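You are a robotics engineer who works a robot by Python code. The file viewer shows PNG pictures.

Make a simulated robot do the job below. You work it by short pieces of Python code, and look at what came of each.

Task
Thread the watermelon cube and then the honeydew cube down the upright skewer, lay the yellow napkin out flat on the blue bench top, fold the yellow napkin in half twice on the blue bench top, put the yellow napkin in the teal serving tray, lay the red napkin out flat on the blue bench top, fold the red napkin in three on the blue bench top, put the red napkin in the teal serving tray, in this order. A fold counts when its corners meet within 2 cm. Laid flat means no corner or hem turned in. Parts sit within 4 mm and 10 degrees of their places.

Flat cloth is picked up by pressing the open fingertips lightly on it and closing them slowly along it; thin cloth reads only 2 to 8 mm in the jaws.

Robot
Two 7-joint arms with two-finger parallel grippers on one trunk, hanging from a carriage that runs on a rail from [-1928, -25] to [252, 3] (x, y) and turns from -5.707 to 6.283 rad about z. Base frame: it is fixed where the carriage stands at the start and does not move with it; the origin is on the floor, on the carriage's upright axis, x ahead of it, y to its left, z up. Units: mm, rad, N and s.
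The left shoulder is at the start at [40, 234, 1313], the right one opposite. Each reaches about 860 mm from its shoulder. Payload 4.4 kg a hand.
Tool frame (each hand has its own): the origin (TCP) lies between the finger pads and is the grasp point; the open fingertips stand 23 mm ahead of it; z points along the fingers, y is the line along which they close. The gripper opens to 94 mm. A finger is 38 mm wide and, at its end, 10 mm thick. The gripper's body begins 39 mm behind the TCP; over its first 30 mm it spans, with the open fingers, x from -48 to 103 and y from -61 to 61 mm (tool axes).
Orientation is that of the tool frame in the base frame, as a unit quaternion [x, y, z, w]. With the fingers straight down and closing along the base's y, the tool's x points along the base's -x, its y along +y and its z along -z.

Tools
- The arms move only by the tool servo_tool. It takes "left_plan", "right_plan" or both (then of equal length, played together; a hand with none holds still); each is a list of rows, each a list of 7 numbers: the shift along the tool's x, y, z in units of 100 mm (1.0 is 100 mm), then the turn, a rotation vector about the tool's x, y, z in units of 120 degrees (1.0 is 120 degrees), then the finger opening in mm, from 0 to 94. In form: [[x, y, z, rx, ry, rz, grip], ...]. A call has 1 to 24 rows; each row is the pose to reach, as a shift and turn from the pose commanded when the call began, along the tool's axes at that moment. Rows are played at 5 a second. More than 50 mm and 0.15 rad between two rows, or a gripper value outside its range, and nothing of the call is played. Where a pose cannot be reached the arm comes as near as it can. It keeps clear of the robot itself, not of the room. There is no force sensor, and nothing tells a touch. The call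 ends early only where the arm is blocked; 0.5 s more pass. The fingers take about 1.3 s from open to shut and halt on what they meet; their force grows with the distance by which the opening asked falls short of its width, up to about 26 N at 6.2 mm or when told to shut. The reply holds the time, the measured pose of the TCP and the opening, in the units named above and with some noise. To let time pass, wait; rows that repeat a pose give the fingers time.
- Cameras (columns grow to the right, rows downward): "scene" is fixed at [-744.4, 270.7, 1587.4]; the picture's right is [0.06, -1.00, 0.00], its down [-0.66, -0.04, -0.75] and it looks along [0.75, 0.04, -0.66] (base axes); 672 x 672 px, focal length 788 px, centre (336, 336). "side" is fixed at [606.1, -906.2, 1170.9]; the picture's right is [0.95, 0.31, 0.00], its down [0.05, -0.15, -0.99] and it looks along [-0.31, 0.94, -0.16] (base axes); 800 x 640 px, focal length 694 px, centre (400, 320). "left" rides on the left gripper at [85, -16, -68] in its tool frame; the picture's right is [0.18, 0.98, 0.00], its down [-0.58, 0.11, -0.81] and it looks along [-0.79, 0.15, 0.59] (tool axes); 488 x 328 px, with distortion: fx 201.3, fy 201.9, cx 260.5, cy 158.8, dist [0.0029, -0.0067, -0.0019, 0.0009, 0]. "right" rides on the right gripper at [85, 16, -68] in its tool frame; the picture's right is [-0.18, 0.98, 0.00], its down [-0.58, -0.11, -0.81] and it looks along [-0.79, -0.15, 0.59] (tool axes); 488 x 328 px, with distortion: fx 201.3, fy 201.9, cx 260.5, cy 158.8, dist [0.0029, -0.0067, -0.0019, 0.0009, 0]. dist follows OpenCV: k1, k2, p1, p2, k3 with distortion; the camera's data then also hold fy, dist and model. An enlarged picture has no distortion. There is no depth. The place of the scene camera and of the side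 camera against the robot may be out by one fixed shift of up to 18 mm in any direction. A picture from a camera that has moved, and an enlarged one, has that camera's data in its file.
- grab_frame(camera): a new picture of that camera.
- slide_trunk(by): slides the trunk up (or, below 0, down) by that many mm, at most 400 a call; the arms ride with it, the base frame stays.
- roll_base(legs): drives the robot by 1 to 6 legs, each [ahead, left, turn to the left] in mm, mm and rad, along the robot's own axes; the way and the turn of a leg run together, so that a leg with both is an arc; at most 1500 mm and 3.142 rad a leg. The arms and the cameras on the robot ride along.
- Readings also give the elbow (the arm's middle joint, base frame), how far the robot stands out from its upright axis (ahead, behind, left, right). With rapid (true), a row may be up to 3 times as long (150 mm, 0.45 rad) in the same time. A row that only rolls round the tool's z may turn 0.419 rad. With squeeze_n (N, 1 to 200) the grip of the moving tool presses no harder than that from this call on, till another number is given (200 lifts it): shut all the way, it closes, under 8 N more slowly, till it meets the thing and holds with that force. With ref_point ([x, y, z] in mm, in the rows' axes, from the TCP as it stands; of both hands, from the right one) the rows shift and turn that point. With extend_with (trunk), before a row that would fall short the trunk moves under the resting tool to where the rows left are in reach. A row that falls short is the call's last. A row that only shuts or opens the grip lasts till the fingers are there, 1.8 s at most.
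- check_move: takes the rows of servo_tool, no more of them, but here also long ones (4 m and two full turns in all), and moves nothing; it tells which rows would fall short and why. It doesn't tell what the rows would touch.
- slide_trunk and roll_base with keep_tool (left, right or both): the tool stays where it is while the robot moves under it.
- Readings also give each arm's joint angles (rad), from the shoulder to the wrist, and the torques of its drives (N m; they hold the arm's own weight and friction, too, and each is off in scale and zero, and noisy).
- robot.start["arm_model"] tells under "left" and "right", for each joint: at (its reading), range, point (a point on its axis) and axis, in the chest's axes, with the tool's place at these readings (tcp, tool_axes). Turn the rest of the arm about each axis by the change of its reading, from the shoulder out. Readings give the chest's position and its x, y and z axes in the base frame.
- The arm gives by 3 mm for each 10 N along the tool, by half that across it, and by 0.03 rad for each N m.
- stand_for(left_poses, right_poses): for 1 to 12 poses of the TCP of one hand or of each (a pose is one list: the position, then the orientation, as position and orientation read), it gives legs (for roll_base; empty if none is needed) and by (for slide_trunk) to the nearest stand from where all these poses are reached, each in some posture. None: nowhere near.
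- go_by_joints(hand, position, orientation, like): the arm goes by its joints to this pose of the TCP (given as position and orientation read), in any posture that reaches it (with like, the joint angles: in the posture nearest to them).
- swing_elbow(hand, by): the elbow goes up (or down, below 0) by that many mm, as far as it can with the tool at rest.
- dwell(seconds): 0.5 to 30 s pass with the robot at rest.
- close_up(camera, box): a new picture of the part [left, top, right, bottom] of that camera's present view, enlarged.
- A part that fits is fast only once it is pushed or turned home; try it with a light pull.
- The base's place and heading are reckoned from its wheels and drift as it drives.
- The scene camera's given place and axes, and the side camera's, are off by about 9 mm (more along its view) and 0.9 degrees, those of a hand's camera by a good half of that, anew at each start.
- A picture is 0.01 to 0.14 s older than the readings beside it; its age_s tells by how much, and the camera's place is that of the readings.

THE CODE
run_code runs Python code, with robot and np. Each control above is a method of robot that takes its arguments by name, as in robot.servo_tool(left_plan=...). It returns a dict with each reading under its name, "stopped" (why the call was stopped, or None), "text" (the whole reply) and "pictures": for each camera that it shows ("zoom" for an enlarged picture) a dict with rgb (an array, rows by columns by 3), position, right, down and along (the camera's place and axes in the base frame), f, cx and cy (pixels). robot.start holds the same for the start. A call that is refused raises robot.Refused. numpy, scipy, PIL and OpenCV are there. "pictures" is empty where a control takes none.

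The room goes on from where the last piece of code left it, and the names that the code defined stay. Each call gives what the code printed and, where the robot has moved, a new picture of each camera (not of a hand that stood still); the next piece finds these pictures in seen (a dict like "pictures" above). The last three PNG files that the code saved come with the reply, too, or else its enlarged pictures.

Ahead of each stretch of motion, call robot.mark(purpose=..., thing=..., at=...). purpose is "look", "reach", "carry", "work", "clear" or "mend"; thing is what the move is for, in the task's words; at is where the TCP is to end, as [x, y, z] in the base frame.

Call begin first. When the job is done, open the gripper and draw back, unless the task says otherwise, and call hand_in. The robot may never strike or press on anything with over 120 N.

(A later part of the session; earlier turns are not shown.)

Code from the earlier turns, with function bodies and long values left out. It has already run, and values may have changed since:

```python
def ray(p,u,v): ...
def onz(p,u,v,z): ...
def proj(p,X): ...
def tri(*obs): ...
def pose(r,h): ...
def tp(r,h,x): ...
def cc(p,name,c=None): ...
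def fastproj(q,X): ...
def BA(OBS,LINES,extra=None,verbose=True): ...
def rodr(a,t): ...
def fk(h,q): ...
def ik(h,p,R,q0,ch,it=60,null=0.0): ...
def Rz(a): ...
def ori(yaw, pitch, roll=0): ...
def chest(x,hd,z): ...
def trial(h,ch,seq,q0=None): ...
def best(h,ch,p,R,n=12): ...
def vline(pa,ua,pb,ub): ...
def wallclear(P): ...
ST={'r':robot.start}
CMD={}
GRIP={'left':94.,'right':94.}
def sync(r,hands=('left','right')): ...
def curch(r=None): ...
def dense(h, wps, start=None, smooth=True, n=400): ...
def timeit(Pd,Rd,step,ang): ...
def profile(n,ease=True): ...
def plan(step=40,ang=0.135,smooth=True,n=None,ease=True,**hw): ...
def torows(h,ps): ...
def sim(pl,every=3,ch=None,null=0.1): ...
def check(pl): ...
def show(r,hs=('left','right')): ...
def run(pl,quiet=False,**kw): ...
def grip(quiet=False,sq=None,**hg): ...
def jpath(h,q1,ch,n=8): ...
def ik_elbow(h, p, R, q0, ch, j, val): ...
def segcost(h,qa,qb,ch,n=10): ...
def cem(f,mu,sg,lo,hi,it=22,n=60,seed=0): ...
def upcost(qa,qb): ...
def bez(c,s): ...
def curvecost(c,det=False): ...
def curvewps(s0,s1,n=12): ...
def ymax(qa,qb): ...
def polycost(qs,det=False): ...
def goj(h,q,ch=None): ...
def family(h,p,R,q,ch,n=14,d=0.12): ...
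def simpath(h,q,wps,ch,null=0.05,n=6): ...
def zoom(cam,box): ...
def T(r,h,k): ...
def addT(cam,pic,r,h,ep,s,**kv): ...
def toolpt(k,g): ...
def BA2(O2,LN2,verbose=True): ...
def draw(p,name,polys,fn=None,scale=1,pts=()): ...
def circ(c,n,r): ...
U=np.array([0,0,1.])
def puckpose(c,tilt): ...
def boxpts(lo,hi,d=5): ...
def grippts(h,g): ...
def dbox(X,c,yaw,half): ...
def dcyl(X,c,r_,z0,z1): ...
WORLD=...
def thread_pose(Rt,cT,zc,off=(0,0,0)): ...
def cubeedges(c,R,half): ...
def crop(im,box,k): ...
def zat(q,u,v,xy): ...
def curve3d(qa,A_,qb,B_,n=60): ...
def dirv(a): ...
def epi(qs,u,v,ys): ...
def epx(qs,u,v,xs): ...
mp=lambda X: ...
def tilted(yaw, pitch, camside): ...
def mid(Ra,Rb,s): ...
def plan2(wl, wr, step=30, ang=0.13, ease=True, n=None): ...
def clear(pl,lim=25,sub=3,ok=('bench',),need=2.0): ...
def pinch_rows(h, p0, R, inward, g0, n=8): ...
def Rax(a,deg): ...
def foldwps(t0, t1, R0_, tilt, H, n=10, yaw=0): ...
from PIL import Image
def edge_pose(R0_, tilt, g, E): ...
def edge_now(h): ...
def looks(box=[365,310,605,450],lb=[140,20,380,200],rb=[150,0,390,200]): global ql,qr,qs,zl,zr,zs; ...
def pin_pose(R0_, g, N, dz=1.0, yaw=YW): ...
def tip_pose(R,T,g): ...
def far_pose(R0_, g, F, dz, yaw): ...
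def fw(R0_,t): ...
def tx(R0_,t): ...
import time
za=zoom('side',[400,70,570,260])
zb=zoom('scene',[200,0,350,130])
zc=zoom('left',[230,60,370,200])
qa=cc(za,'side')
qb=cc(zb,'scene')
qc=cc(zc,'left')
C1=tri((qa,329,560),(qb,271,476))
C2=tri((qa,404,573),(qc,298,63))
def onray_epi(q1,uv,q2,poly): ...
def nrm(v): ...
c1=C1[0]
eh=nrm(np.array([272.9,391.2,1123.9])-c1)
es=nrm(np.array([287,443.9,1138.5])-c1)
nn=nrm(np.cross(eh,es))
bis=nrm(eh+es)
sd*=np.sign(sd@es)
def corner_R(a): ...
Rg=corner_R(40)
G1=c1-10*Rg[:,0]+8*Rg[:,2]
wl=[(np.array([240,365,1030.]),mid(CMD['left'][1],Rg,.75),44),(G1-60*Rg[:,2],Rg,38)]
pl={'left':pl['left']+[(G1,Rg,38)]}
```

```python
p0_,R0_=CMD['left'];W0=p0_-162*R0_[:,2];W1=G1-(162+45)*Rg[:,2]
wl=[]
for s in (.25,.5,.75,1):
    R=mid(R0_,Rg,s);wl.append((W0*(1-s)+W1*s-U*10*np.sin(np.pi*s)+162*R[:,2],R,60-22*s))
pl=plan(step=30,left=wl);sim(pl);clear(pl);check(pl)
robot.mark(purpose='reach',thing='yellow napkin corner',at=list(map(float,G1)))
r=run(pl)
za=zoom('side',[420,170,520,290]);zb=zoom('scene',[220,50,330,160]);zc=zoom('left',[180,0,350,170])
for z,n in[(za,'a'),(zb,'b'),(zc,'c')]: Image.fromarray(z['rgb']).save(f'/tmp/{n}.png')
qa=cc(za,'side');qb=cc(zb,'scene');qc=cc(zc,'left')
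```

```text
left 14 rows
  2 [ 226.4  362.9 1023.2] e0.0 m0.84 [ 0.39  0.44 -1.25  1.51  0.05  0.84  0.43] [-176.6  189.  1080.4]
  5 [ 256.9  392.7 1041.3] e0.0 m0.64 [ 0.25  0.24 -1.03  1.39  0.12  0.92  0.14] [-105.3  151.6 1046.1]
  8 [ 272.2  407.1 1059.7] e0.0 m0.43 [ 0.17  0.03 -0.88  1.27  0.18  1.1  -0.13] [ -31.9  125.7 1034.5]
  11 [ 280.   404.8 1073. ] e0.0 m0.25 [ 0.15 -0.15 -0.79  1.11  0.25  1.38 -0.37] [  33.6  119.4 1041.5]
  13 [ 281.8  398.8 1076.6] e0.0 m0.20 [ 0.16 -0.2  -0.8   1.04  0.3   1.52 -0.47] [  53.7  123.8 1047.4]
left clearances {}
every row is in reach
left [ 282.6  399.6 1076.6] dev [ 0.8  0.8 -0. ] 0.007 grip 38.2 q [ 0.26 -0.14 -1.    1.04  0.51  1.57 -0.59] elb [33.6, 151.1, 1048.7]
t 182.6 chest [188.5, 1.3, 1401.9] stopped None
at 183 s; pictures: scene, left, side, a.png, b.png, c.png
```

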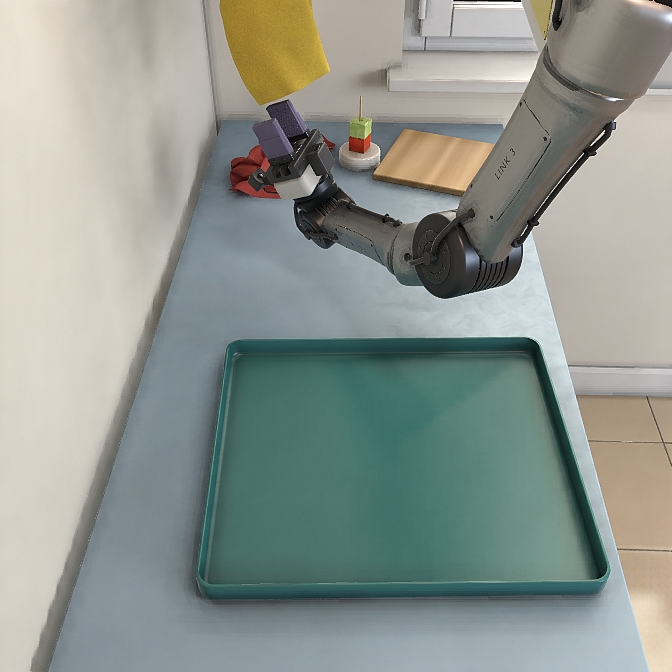

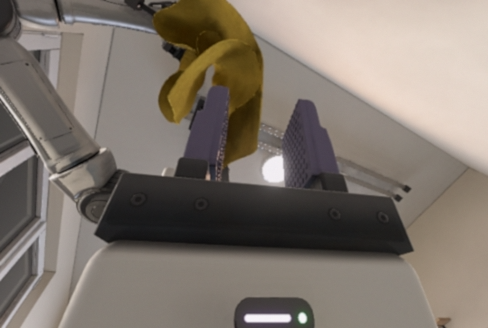

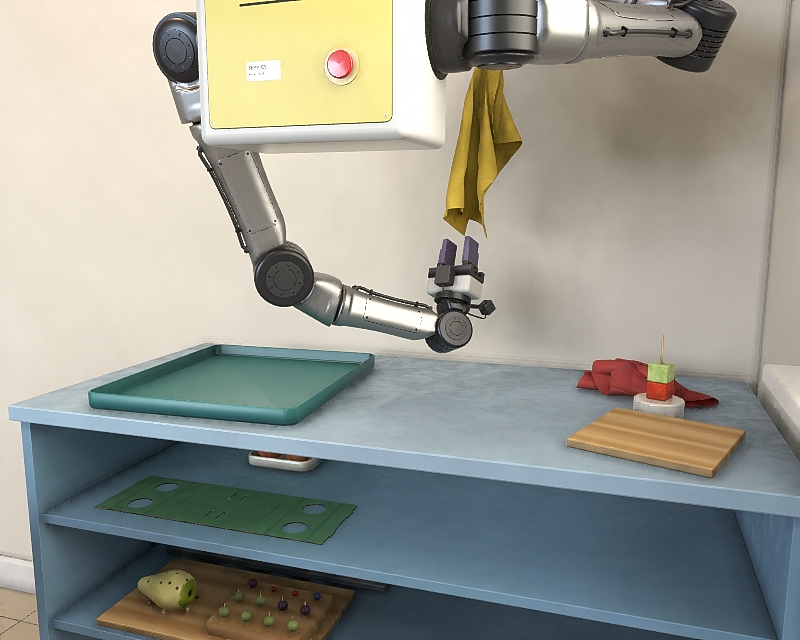

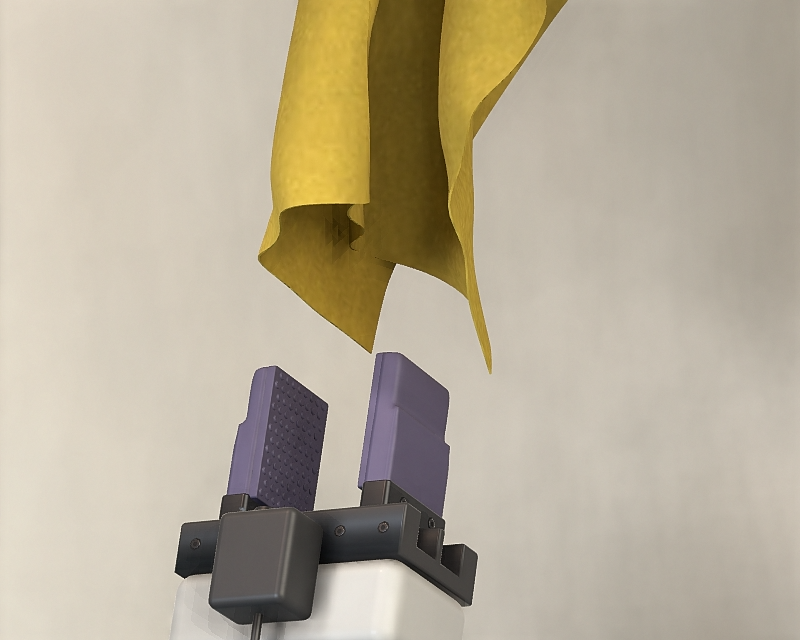

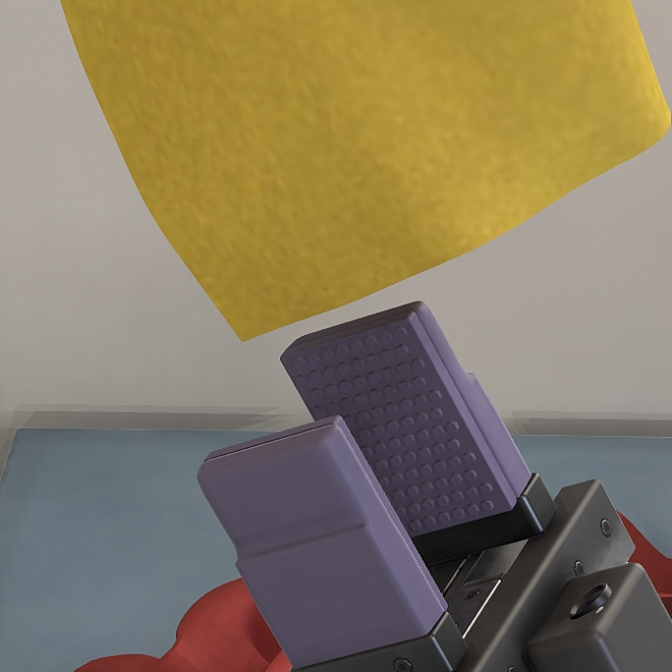

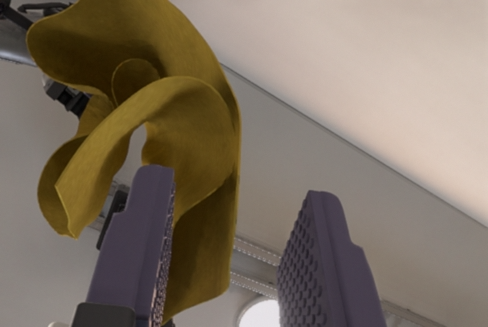

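```python
c1=tri((qa,371,353),(qb,243,341))[0];G1=c1-10*Rg[:,0]+8*Rg[:,2];print(c1,G1)
pl=plan(step=18,left=[(G1,Rg,34)]);r=run(pl,quiet=True);r=grip(left=0)
za=zoom('side',[420,170,520,290]);zb=zoom('scene',[220,50,330,160]);zc=zoom('left',[180,0,350,170])
for z,n in[(za,'a'),(zb,'b'),(zc,'c')]: Image.fromarray(z['rgb']).save(f'/tmp/{n}.png')
```

```text
[ 286.3  424.5 1105.9] [ 283.2  419.4 1117.2]
left [ 283.2  420.1 1116.3] dev [ 0.   0.7 -0.9] 0.006 grip 1.5 q [ 0.28 -0.12 -0.97  1.16  0.52  1.45 -0.62] elb [26.5, 160.8, 1052.1]
t 185.0 chest [188.6, 1.3, 1402.0] stopped None
at 185 s; pictures: scene, left, side, a.png, b.png, c.png
```

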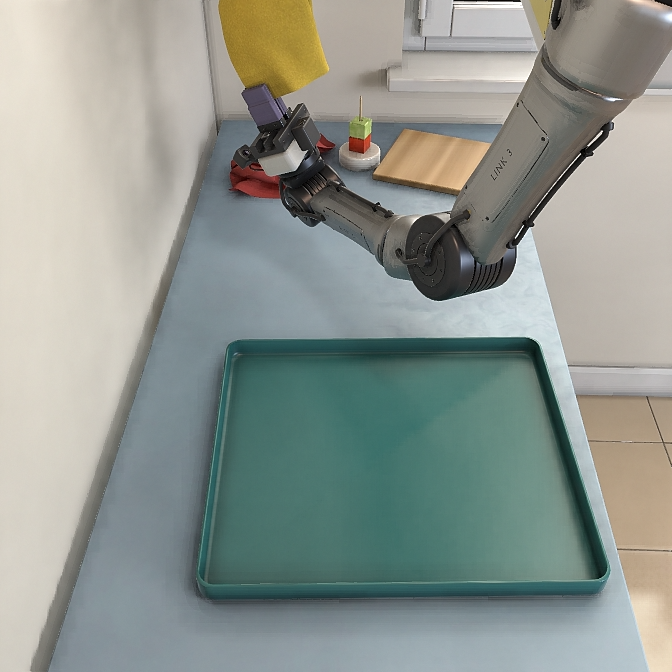

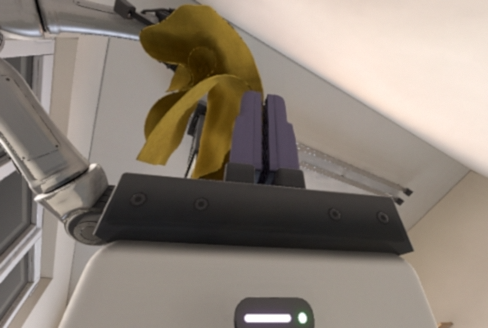

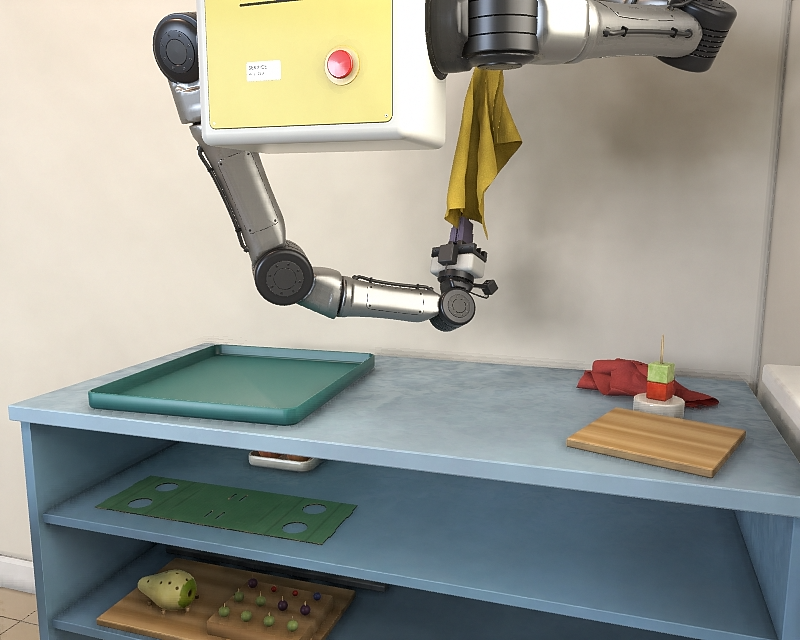

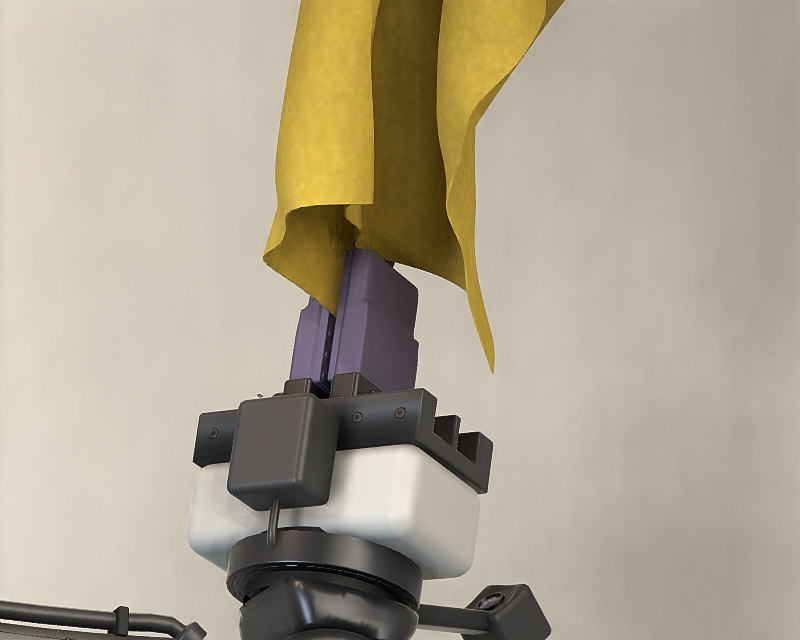

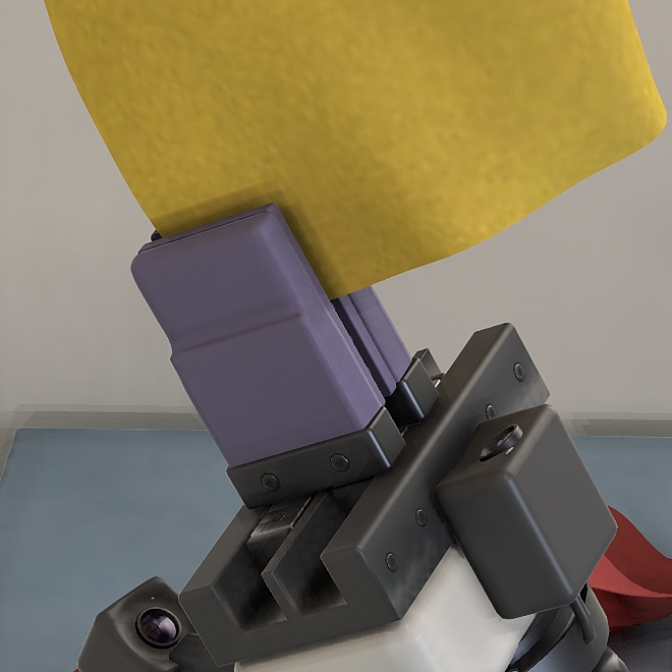

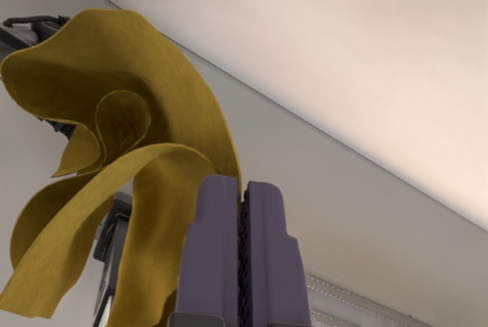

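```python
wl=[(np.array([240,410,1190.]),ori(215,205),0),(np.array([235,405,1300.]),ori(190,155),0),(np.array([300,410,1445.]),ori(180,112),0)]
wr=[(np.array([430,408,1425.]),ori(12,118),0),(np.array([480,404,1340.]),ori(8,128),0),(np.array([475,400,1215.]),ori(10,145),0)]
pl=plan2(wl,wr,step=32,ang=0.135);print(len(pl['left']));sim(pl);clear(pl);check(pl)
print(max(np.linalg.norm(a_[0]-b_[0]) for a_,b_ in zip(pl['left'],pl['right'])))
```

```text
23
left 23 rows
  2 [ 264.   415.9 1136.5] e0.0 m0.49 [ 0.24  0.09 -1.03  1.5   0.64  1.05 -0.6 ] [ -50.3  149.6 1041.5]
  5 [ 246.7  412.3 1164.6] e0.0 m0.68 [ 0.25  0.28 -1.02  1.82  0.81  0.59 -0.58] [-122.5  151.7 1050.4]
  8 [ 239.3  409.5 1197.1] e0.0 m0.46 [ 0.24  0.35 -0.87  2.05  1.02  0.03 -0.6 ] [-150.2  150.3 1057.2]
  11 [ 236.5  406.9 1235.2] e0.0 m0.29 [ 0.24  0.23 -0.62  2.22  0.89 -0.71 -0.42] [-110.5  156.7 1049.6]
  14 [ 235.1  405.2 1281.2] e0.0 m0.25 [ 0.55  0.26 -0.65  2.26  0.98 -1.17 -0.14] [-119.6  257.6 1102. ]
  17 [ 243.7  405.6 1338.6] e0.0 m0.34 [ 0.96  0.24 -0.76  2.17  1.2  -1.49  0.07] [-111.1  358.7 1207.9]
  20 [ 281.4  408.4 1412.2] e0.0 m0.33 [ 1.41  0.13 -0.94  1.9   1.5  -1.68  0.16] [ -65.3  416.6 1360.2]
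  22 [ 300.  410. 1445.] e0.0 m0.31 [ 1.61  0.08 -1.05  1.73  1.66 -1.7   0.12] [ -44.9  418.1 1433.6]
right 23 rows
  2 [ 384.7  409.6 1450.7] e0.0 m0.30 [ 1.67  0.89 -1.09  1.98  2.14 -1.71 -0.62] [ 699.1  291.  1442. ]
  5 [ 411.2  408.8 1438. ] e0.0 m0.35 [ 1.67  0.99 -1.14  2.    2.16 -1.65 -0.66] [ 723.3  262.3 1438.1]
  8 [ 434.9  407.8 1421.1] e0.0 m0.41 [ 1.65  1.08 -1.17  2.02  2.17 -1.6  -0.71] [ 742.8  234.8 1429.8]
  11 [ 460.4  406.4 1393.6] e0.0 m0.47 [ 1.58  1.19 -1.19  2.04  2.18 -1.52 -0.81] [ 761.1  202.9 1415.5]
  14 [ 478.3  404.6 1355.4] e0.0 m0.46 [ 1.49  1.27 -1.22  2.06  2.18 -1.43 -0.91] [ 773.8  174.3 1401.2]
  17 [ 479.8  402.8 1307.9] e0.0 m0.45 [ 1.35  1.32 -1.25  2.06  2.22 -1.29 -1.05] [ 779.8  156.6 1385.3]
  20 [ 477.4  400.8 1243.9] e0.0 m0.49 [ 1.17  1.33 -1.28  2.02  2.3  -1.15 -1.28] [ 780.7  148.5 1364. ]
  22 [ 475.  400. 1215.] e0.0 m0.52 [ 1.08  1.31 -1.28  1.99  2.33 -1.11 -1.38] [ 779.   149.2 1351.9]
left clearances {}
right clearances {}
every row is in reach
344.9075496461463
at 185 s; pictures: scene, side
```

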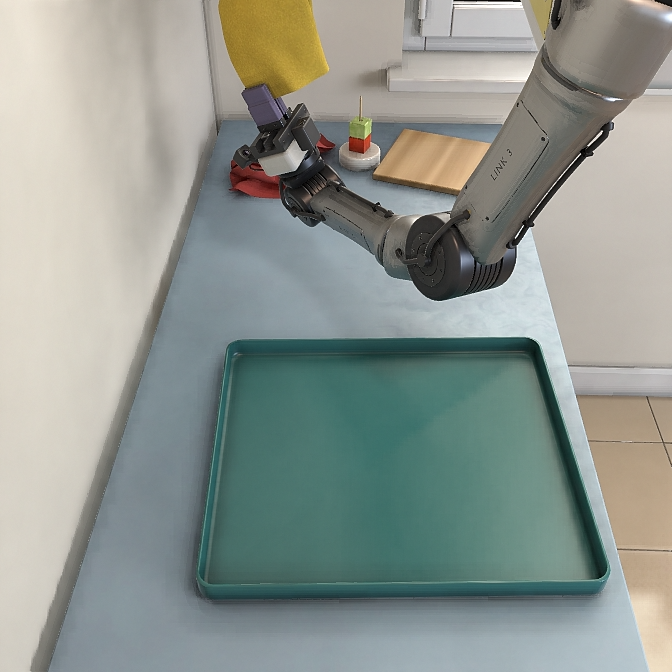

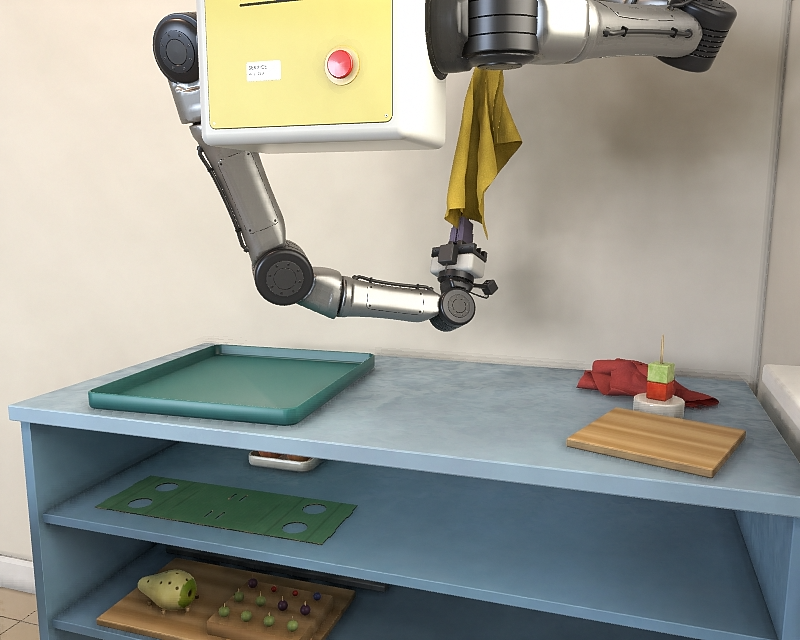

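```python
sv=(dict(CMD),dict(GRIP))
for h in pl: CMD[h]=pl[h][-1][:2]
GRIP['right']=30
plb=plan(step=32,right=[(np.array([500,395,1130.]),ori(15,170),44),(np.array([455,385,1050.]),ori(20,205),44)])
CMD.update(sv[0]);GRIP.update(sv[1])
al={'right':pl['right']+plb['right'],'left':pl['left']+[pl['left'][-1]]*len(plb['right'])}
sim({'right':al['right']});clear(al);check(al)
```

```text
right 33 rows
  2 [ 384.7  409.6 1450.7] e0.0 m0.30 [ 1.67  0.89 -1.09  1.98  2.14 -1.71 -0.62] [ 699.1  291.  1442. ]
  5 [ 411.2  408.8 1438. ] e0.0 m0.35 [ 1.67  0.99 -1.14  2.    2.16 -1.65 -0.66] [ 723.3  262.3 1438.1]
  8 [ 434.9  407.8 1421.1] e0.0 m0.41 [ 1.65  1.08 -1.17  2.02  2.17 -1.6  -0.71] [ 742.8  234.8 1429.8]
  11 [ 460.4  406.4 1393.6] e0.0 m0.47 [ 1.58  1.19 -1.19  2.04  2.18 -1.52 -0.81] [ 761.1  202.9 1415.5]
  14 [ 478.3  404.6 1355.4] e0.0 m0.46 [ 1.49  1.27 -1.22  2.06  2.18 -1.43 -0.91] [ 773.8  174.3 1401.2]
  17 [ 479.8  402.8 1307.9] e0.0 m0.45 [ 1.35  1.32 -1.25  2.06  2.22 -1.29 -1.05] [ 779.8  156.6 1385.3]
  20 [ 477.4  400.8 1243.9] e0.0 m0.49 [ 1.17  1.33 -1.28  2.02  2.3  -1.15 -1.28] [ 780.7  148.5 1364. ]
  23 [ 481.8  399.4 1200.8] e0.0 m0.46 [ 1.03  1.31 -1.27  1.94  2.4  -1.12 -1.49] [ 778.6  147.  1344.9]
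  26 [ 500.   395.2 1132.3] e0.0 m0.15 [ 0.76  1.2  -1.21  1.67  2.71 -1.31 -1.91] [ 762.7  155.5 1290.8]
  29 [ 485.7  389.8 1079.8] e0.0 m0.01 [ 0.53  0.99 -1.07  1.42  2.85 -1.57 -2.04] [ 721.5  165.7 1211.7]
  32 [ 455.  385. 1050.] e0.0 m0.02 [ 0.37  0.76 -0.84  1.27  2.85 -1.76 -1.98] [ 665.4  159.  1140.9]
right clearances {}
left clearances {}
every row is in reach
at 185 s; pictures: scene, side
```

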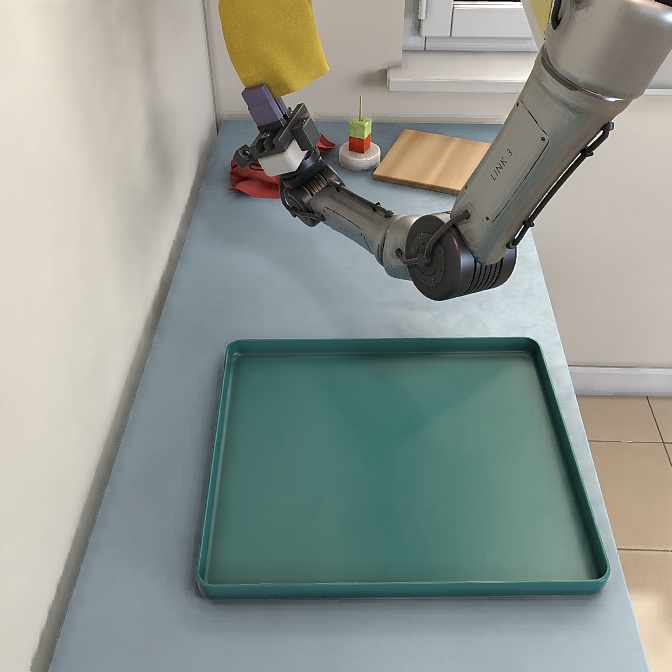

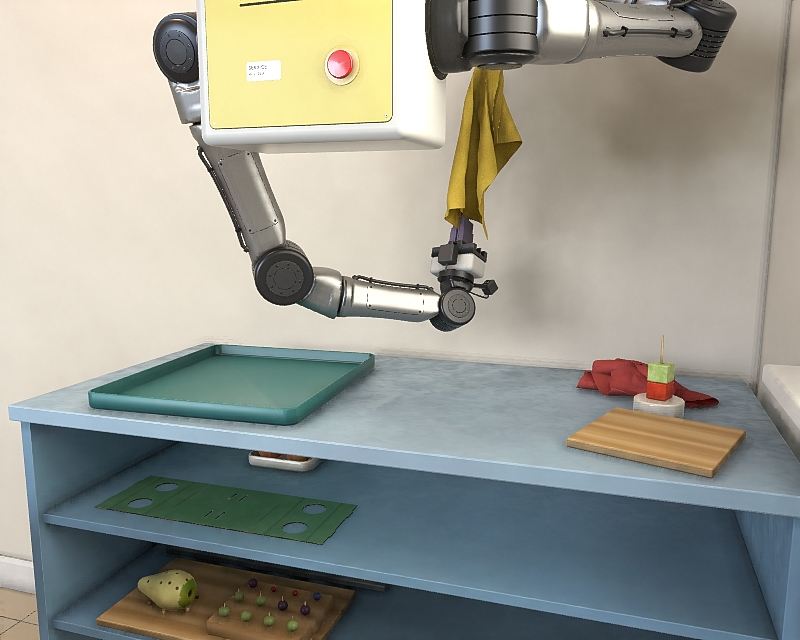

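```python
def trace(h,ps,q=None,null=0.1):
    q=np.array(ST['r'][h+'_joint angles']) if q is None else q;ch=curch();mm=9;ee=0;dq=0;Q=[]
    for p,R,g in ps:
        q2,e,mg,el=ik(h,p,R,q,ch,it=14,null=null);dq=max(dq,np.abs(q2-q).max());q=q2;mm=min(mm,mg);ee=max(ee,e);Q.append(q)
    return round(mm,2),round(ee,1),round(dq,2),np.array(Q)
def chain(*segs):
    sv=(dict(CMD),dict(GRIP));out={}
    try:
        for f in segs:
            pl=f()
            for h in pl: out[h]=out.get(h,[])+pl[h];CMD[h]=pl[h][-1][:2];GRIP[h]=pl[h][-1][2]
    finally: CMD.update(sv[0]);GRIP.update(sv[1])
    return out
for yw in (10,-20,-40,-60):
  for y_ in (400,370):
    wr=[(np.array([430,408,1425.]),ori(12,110),0),(np.array([480,404,1340.]),ori(yw*.5,110),0),(np.array([465,y_,1215.]),ori(yw,115),0)]
    al=chain(lambda:plan2(wl,wr,step=32,ang=0.135),lambda:plan(step=32,right=[(np.array([480,y_,1130.]),ori(yw,165),44),(np.array([455,385,1060.]),ori(5,205),44)]))
    m,e,dq,Q=trace('right',al['right']);print(yw,y_,len(Q),m,e,dq,np.array2string(Q[-1],precision=2))
```

```text
10 400 36 0.0 3.9 0.19 [ 0.17  0.77 -0.6   1.41  2.84 -1.53 -1.99]
10 370 36 0.0 9.6 0.22 [ 0.17  0.76 -0.6   1.41  2.84 -1.53 -1.99]
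-20 400 37 0.0 8.7 0.39 [ 0.12  0.71 -0.47  1.41  2.75 -1.56 -1.92]
-20 370 37 0.0 40.7 0.47 [ 0.11  0.69 -0.44  1.41  2.73 -1.57 -1.9 ]
-40 400 39 0.17 0.0 0.26 [ 0.84  0.95 -1.76  1.42  0.3   1.53  0.61]
-40 370 39 0.08 0.0 0.36 [ 0.72  0.96 -1.56  1.42  0.21  1.51  0.69]
-60 400 41 0.0 187.0 0.55 [ 1.35  0.69 -2.57  1.43 -2.34 -1.79  3.  ]
-60 370 41 0.0 187.0 0.47 [ 1.35  0.69 -2.57  1.43 -2.34 -1.79  3.  ]
at 185 s; pictures: none, as the robot has not moved
```

```python
wr=[(np.array([430,408,1425.]),ori(10,110),0),(np.array([480,404,1340.]),ori(-18,108),0),(np.array([462,400,1205.]),ori(-38,112),0)]
pl=plan2(wl,wr,step=32,ang=0.135);print(len(pl['left']));clear(pl);check(pl)
pl['right']+=[(wr[-1][0],wr[-1][1],30)];pl['left']+=[pl['left'][-1]]
robot.mark(purpose='mend',thing='yellow napkin, hang from a corner',at=[300,410,1445])
r=run(pl);time.sleep(3)
za=zoom('side',[380,60,600,330]);zb=zoom('scene',[190,0,400,210]);zc=zoom('right',[100,0,420,220])
for z,n in[(za,'a'),(zb,'b'),(zc,'c')]: Image.fromarray(z['rgb']).save(f'/tmp/{n}.png')
qa=cc(za,'side');qb=cc(zb,'scene');qc=cc(zc,'right')
```

```text
23
left clearances {}
right clearances {}
every row is in reach
left [ 300.9  412.4 1441.6] dev [ 0.9  2.4 -3.4] 0.002 grip 1.5 q [ 1.6   0.07 -1.03  1.72  1.65 -1.72  0.12] elb [-39.3, 418.4, 1425.6]
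right [ 460.   402.1 1205.6] dev [-2.   2.1  0.6] 0.003 grip 29.9 q [ 1.22  1.26 -1.32  2.33  1.39 -1.2   0.14] elb [772.6, 173.3, 1356.2]
t 190.3 chest [189.1, 1.8, 1397.5] stopped None
at 193 s; pictures: scene, right, left, side, a.png, b.png, c.png
```

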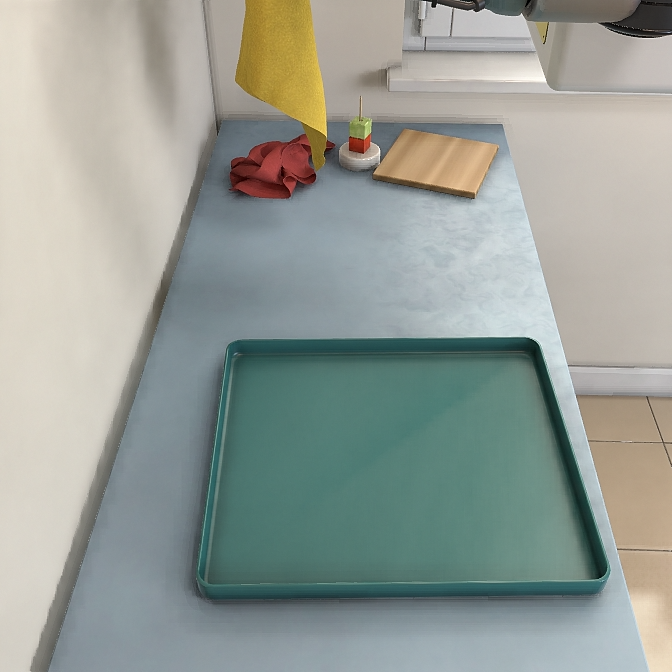

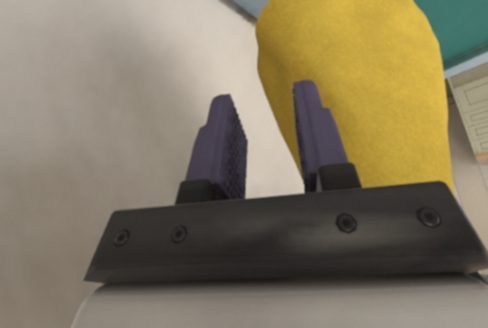

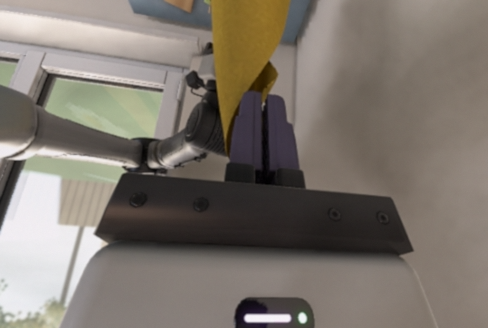

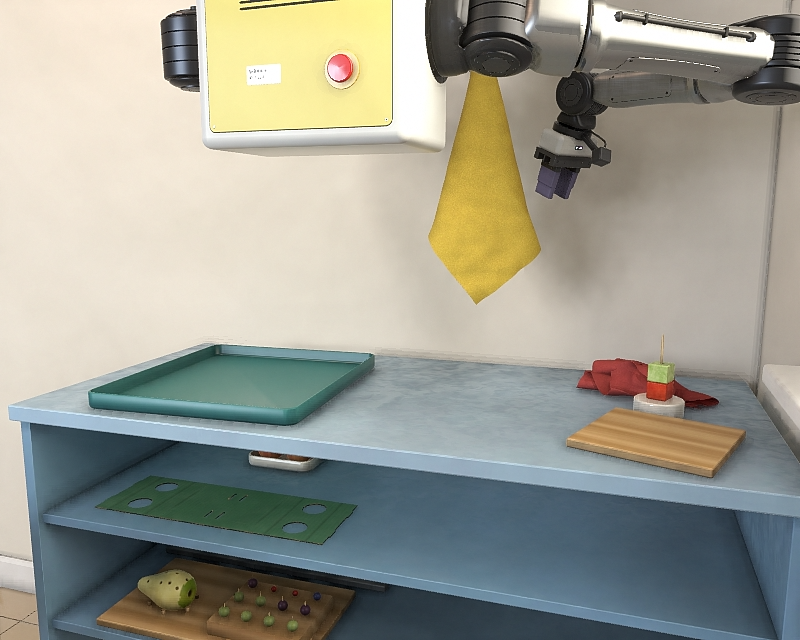

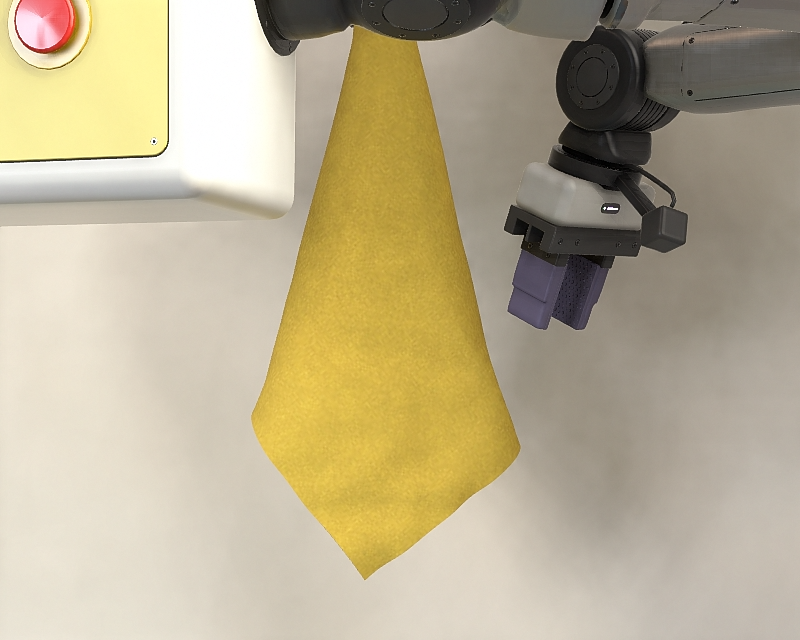

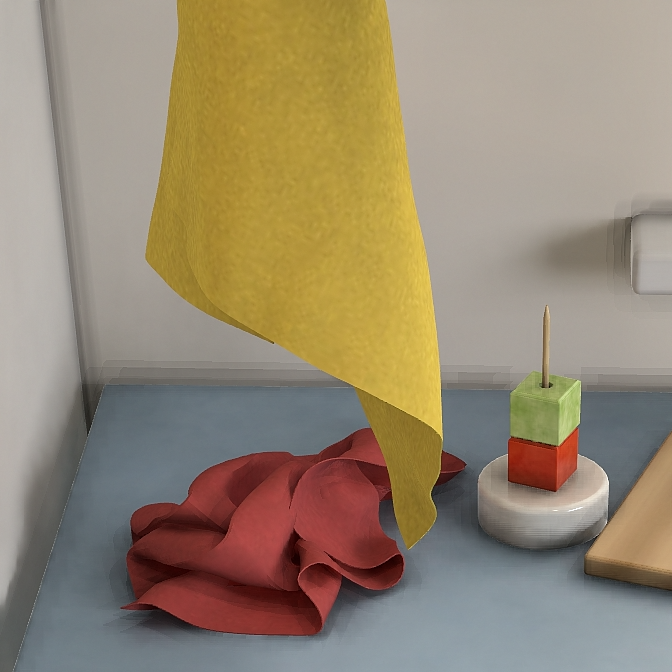

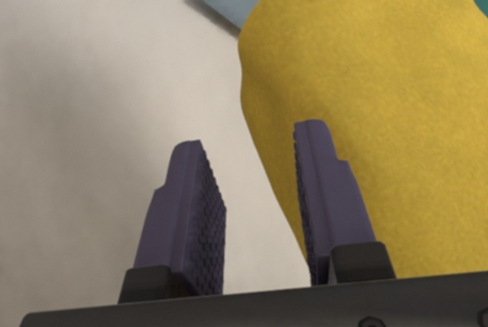

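```python
time.sleep(2)
za=zoom('side',[410,190,560,320]);zb=zoom('scene',[220,30,340,150]);zc=zoom('left',[170,0,350,130])
for z,n in[(za,'a'),(zb,'b'),(zc,'c')]: Image.fromarray(z['rgb']).save(f'/tmp/{n}.png')
qa=cc(za,'side');qb=cc(zb,'scene');qc=cc(zc,'left')
```

```text
at 197 s; pictures: a.png, b.png, c.png
```

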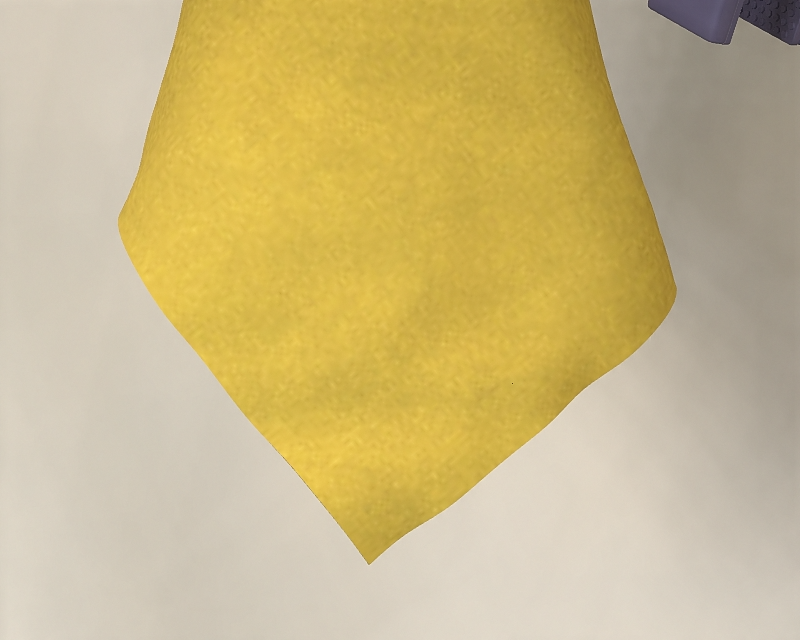

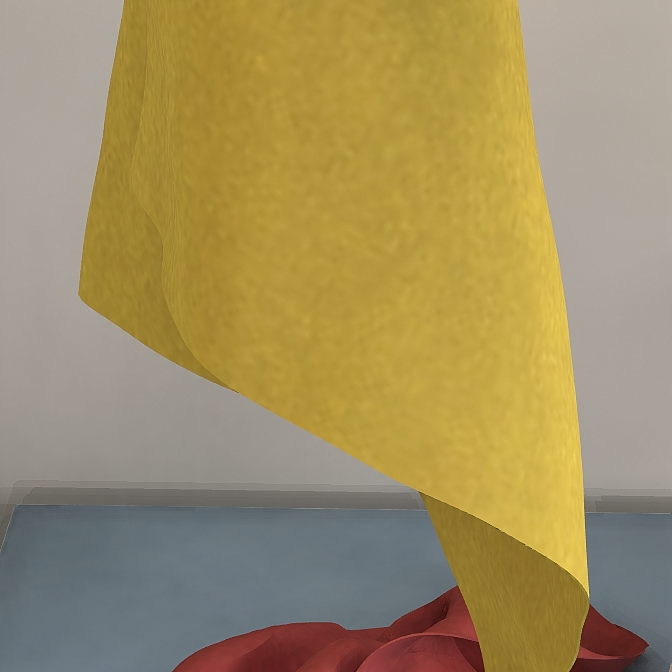

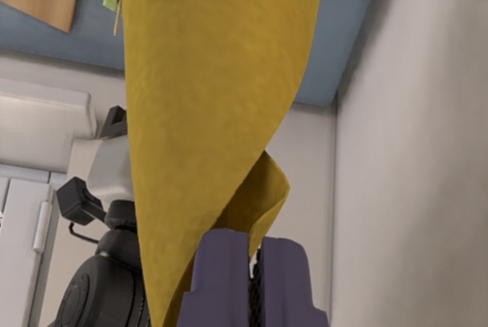

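```python
def armclear(pl,rad=55):
    for h,ps in pl.items():
        m,e,dq,Q=trace(h,ps);cp,cR=curch();best={}
        for i,q in enumerate(Q):
            x,Rx,P,A=fk(h,q);el=cR@P[3]+cp;w=cR@P[5]+cp;X=np.linspace(el,w,12)
            for k,f in WORLD.items():
                d=f(X).min()-rad
                if d<best.get(k,(60,))[0]: best[k]=(round(float(d)),i)
        print(h,'margin',m,'err',e,'dq',dq,'end',np.array2string(Q[-1],precision=2),'forearm',best)
wl=[(np.array([275,420,1445.]),ori(160,108),0),(np.array([262,425,1445.]),ori(112,104),0)]
for yw in (-35,-42):
    wr=[(np.array([470,395,1130.]),ori(yw,165),40),(np.array([415,392,1048.]),ori(-12,215),44)]
    pl=plan2(wl,wr,step=30,ang=0.135);print(len(pl['left']));armclear(pl)
sim({'right':pl['right']},every=2);clear(pl);check(pl)
```

```text
16
left margin 0.27 err 0.0 dq 0.12 end [ 1.88  0.14 -1.38  1.53  2.11 -1.73 -1.24] forearm {}
right margin 0.13 err 0.0 dq 0.89 end [-0.05  0.37 -0.13  1.47  2.59 -1.46 -1.89] forearm {'skewer': (38, 13), 'green': (56, 14)}
17
left margin 0.28 err 0.0 dq 0.11 end [ 1.88  0.14 -1.39  1.53  2.12 -1.73 -1.24] forearm {}
right margin 0.16 err 0.0 dq 0.47 end [ 0.28  0.82 -1.    1.47  0.17  1.34  0.66] forearm {'skewer': (31, 15), 'green': (56, 16)}
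right 17 rows
  1 [ 466.   398.8 1189.6] e0.0 m0.16 [ 1.11  1.36 -1.32  2.35  1.3  -0.92  0.1 ] [ 784.8  135.5 1357. ]
  3 [ 468.8  397.3 1169.8] e0.0 m0.17 [ 0.98  1.44 -1.36  2.34  1.18 -0.54  0.08] [ 791.8  104.9 1358.8]
  5 [ 469.9  396.1 1149.9] e0.0 m0.22 [ 0.81  1.46 -1.36  2.29  0.9  -0.16  0.23] [ 793.2   91.8 1352.7]
  7 [ 470.   395.  1129.9] e0.0 m0.31 [ 0.    1.34 -0.63  2.2   0.52  0.08  0.45] [ 784.6   61.4 1295. ]
  9 [ 465.7  394.1 1110. ] e0.0 m0.47 [ 0.14  1.28 -0.85  2.04  0.42  0.44  0.51] [ 776.3   74.6 1272.1]
  11 [ 454.2  393.3 1090. ] e0.0 m0.64 [ 0.19  1.15 -0.92  1.87  0.31  0.74  0.58] [ 756.7   87.8 1230. ]
  13 [ 437.4  392.6 1070. ] e0.0 m0.83 [ 0.23  1.   -0.97  1.69  0.23  1.03  0.62] [ 726.3  105.3 1184.4]
  15 [ 419.3  392.1 1052. ] e0.0 m0.72 [ 0.27  0.85 -0.99  1.51  0.18  1.29  0.65] [ 689.5  124.7 1145.8]
  16 [ 415.  392. 1048.] e0.0 m0.66 [ 0.28  0.82 -1.    1.47  0.17  1.34  0.66] [ 680.   129.3 1137.7]
left clearances {}
right clearances {}
every row is in reach
at 197 s; pictures: scene, side
```

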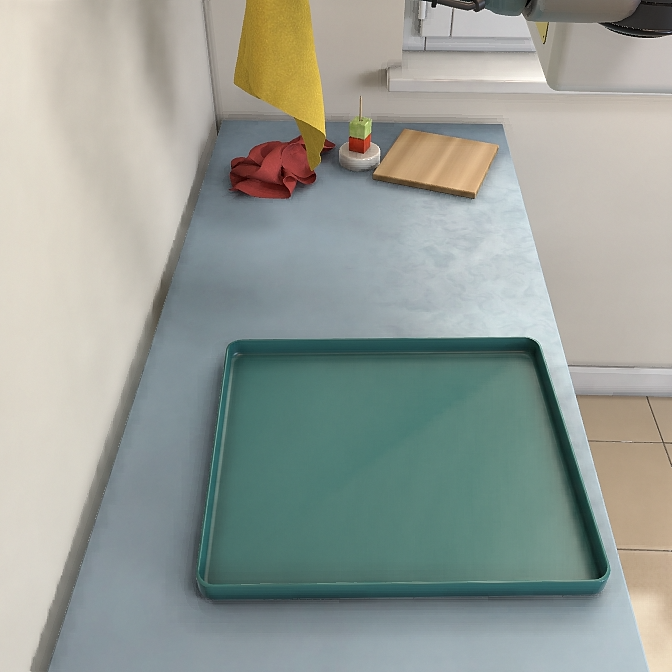

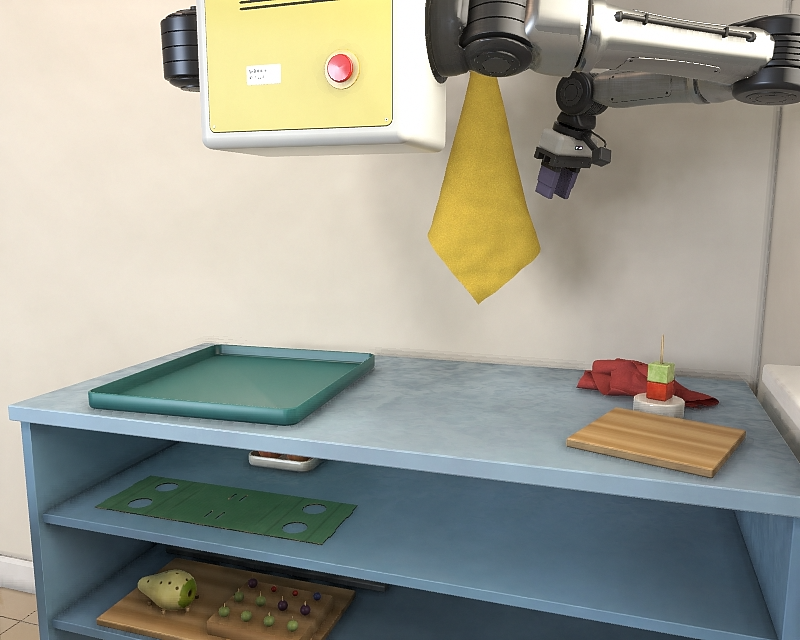

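```python
wr=[(np.array([470,398,1135.]),ori(-43,165),40),(np.array([420,400,1058.]),ori(-14,212),44)]
pl=plan2(wl,wr,step=30,ang=0.135);armclear(pl);clear(pl)
robot.mark(purpose='reach',thing='yellow napkin corner',at=[380,410,1100])
r=run(pl);time.sleep(3)
za=zoom('side',[400,150,570,330]);zb=zoom('scene',[200,0,380,180]);zc=zoom('right',[120,0,400,190])
for z,n in[(za,'a'),(zb,'b'),(zc,'c')]: Image.fromarray(z['rgb']).save(f'/tmp/{n}.png')
qa=cc(za,'side');qb=cc(zb,'scene');qc=cc(zc,'right')
```

```text
left margin 0.27 err 0.0 dq 0.12 end [ 1.88  0.14 -1.38  1.53  2.11 -1.73 -1.24] forearm {}
right margin 0.16 err 0.0 dq 0.56 end [ 0.19  0.8  -0.81  1.52  0.06  1.25  0.75] forearm {'skewer': (34, 15)}
left clearances {}
right clearances {}
left [ 262.8  426.1 1445.6] dev [0.8 1.1 0.6] 0.006 grip 1.5 q [ 1.83  0.12 -1.31  1.52  2.07 -1.78 -1.21] elb [-56.4, 408.1, 1500.6]
right [ 419.4  400.6 1056.7] dev [-0.6  0.6 -1.3] 0.007 grip 44.4 q [ 0.18  0.8  -0.79  1.52  0.04  1.25  0.77] elb [675.0, 108.2, 1124.6]
t 201.1 chest [188.0, 2.7, 1395.9] stopped None
at 204 s; pictures: scene, right, left, side, a.png, b.png, c.png
```

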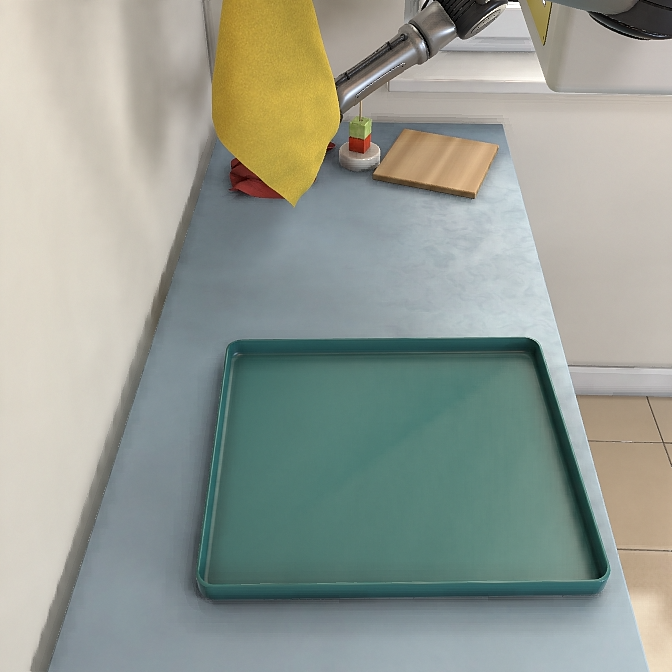

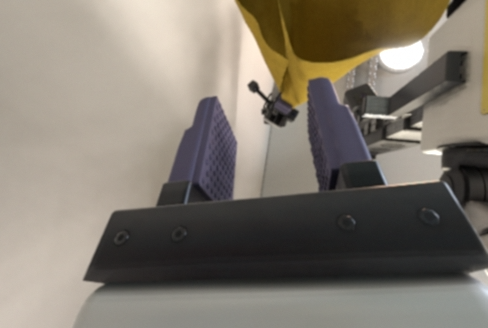

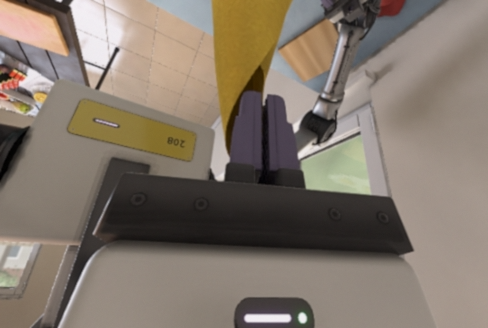

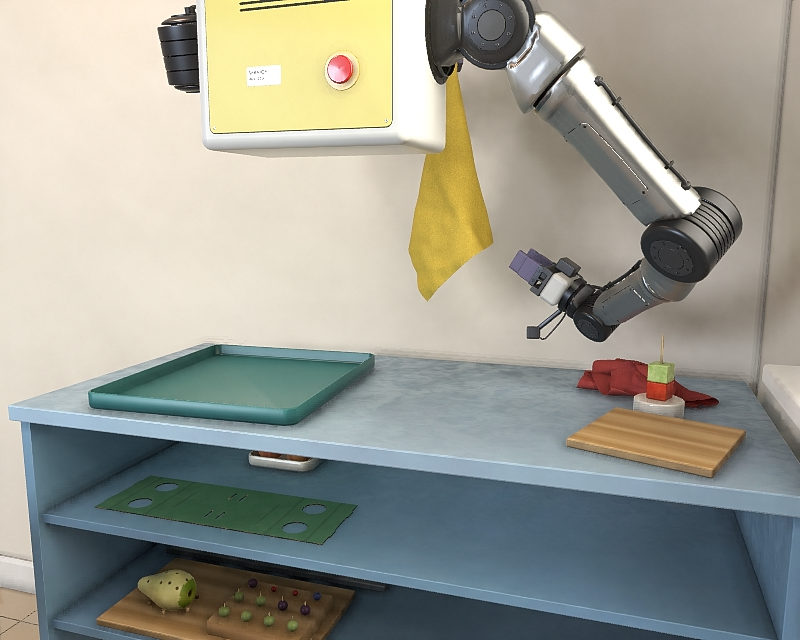

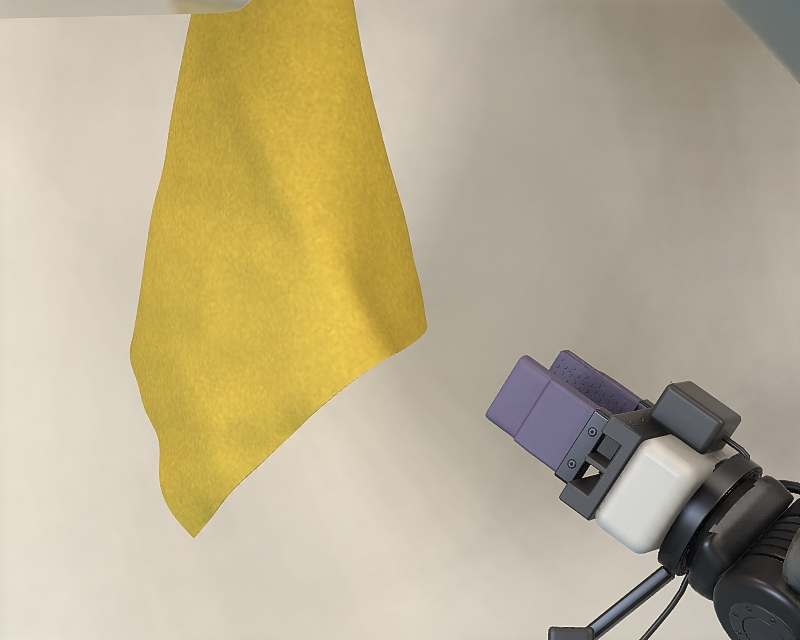

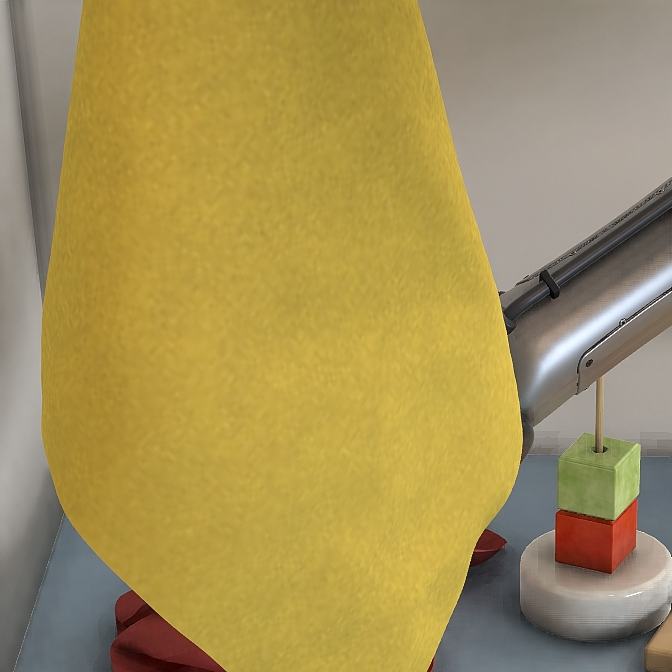

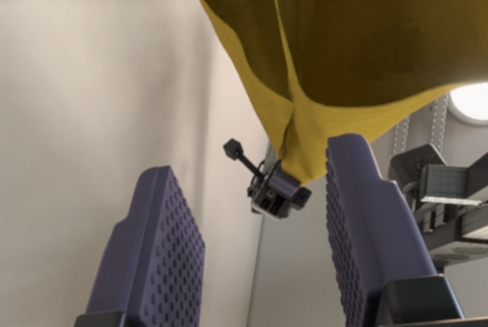

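```python
pl=plan(step=22,right=[(np.array([362,415,1022.]),ori(-12,202),40)]);armclear(pl);clear(pl)
r=run(pl);time.sleep(1)
za=zoom('side',[400,170,560,330]);zc=zoom('right',[170,0,420,150])
for z,n in[(za,'a'),(zc,'c')]: Image.fromarray(z['rgb']).save(f'/tmp/{n}.png')
qa=cc(za,'side');qc=cc(zc,'right')
```

```text
right margin 0.78 err 0.0 dq 0.04 end [ 0.26  0.72 -0.89  1.48 -0.1   1.09  0.8 ] forearm {'skewer': (37, 0)}
right clearances {}
right [ 361.8  415.4 1023.3] dev [-0.2  0.4  1.3] 0.005 grip 40.0 q [ 0.26  0.72 -0.89  1.48 -0.1   1.09  0.8 ] elb [655.1, 134.8, 1112.4]
t 207.4 chest [188.1, 2.7, 1395.9] stopped None
at 207 s; pictures: scene, right, side, a.png, c.png
```

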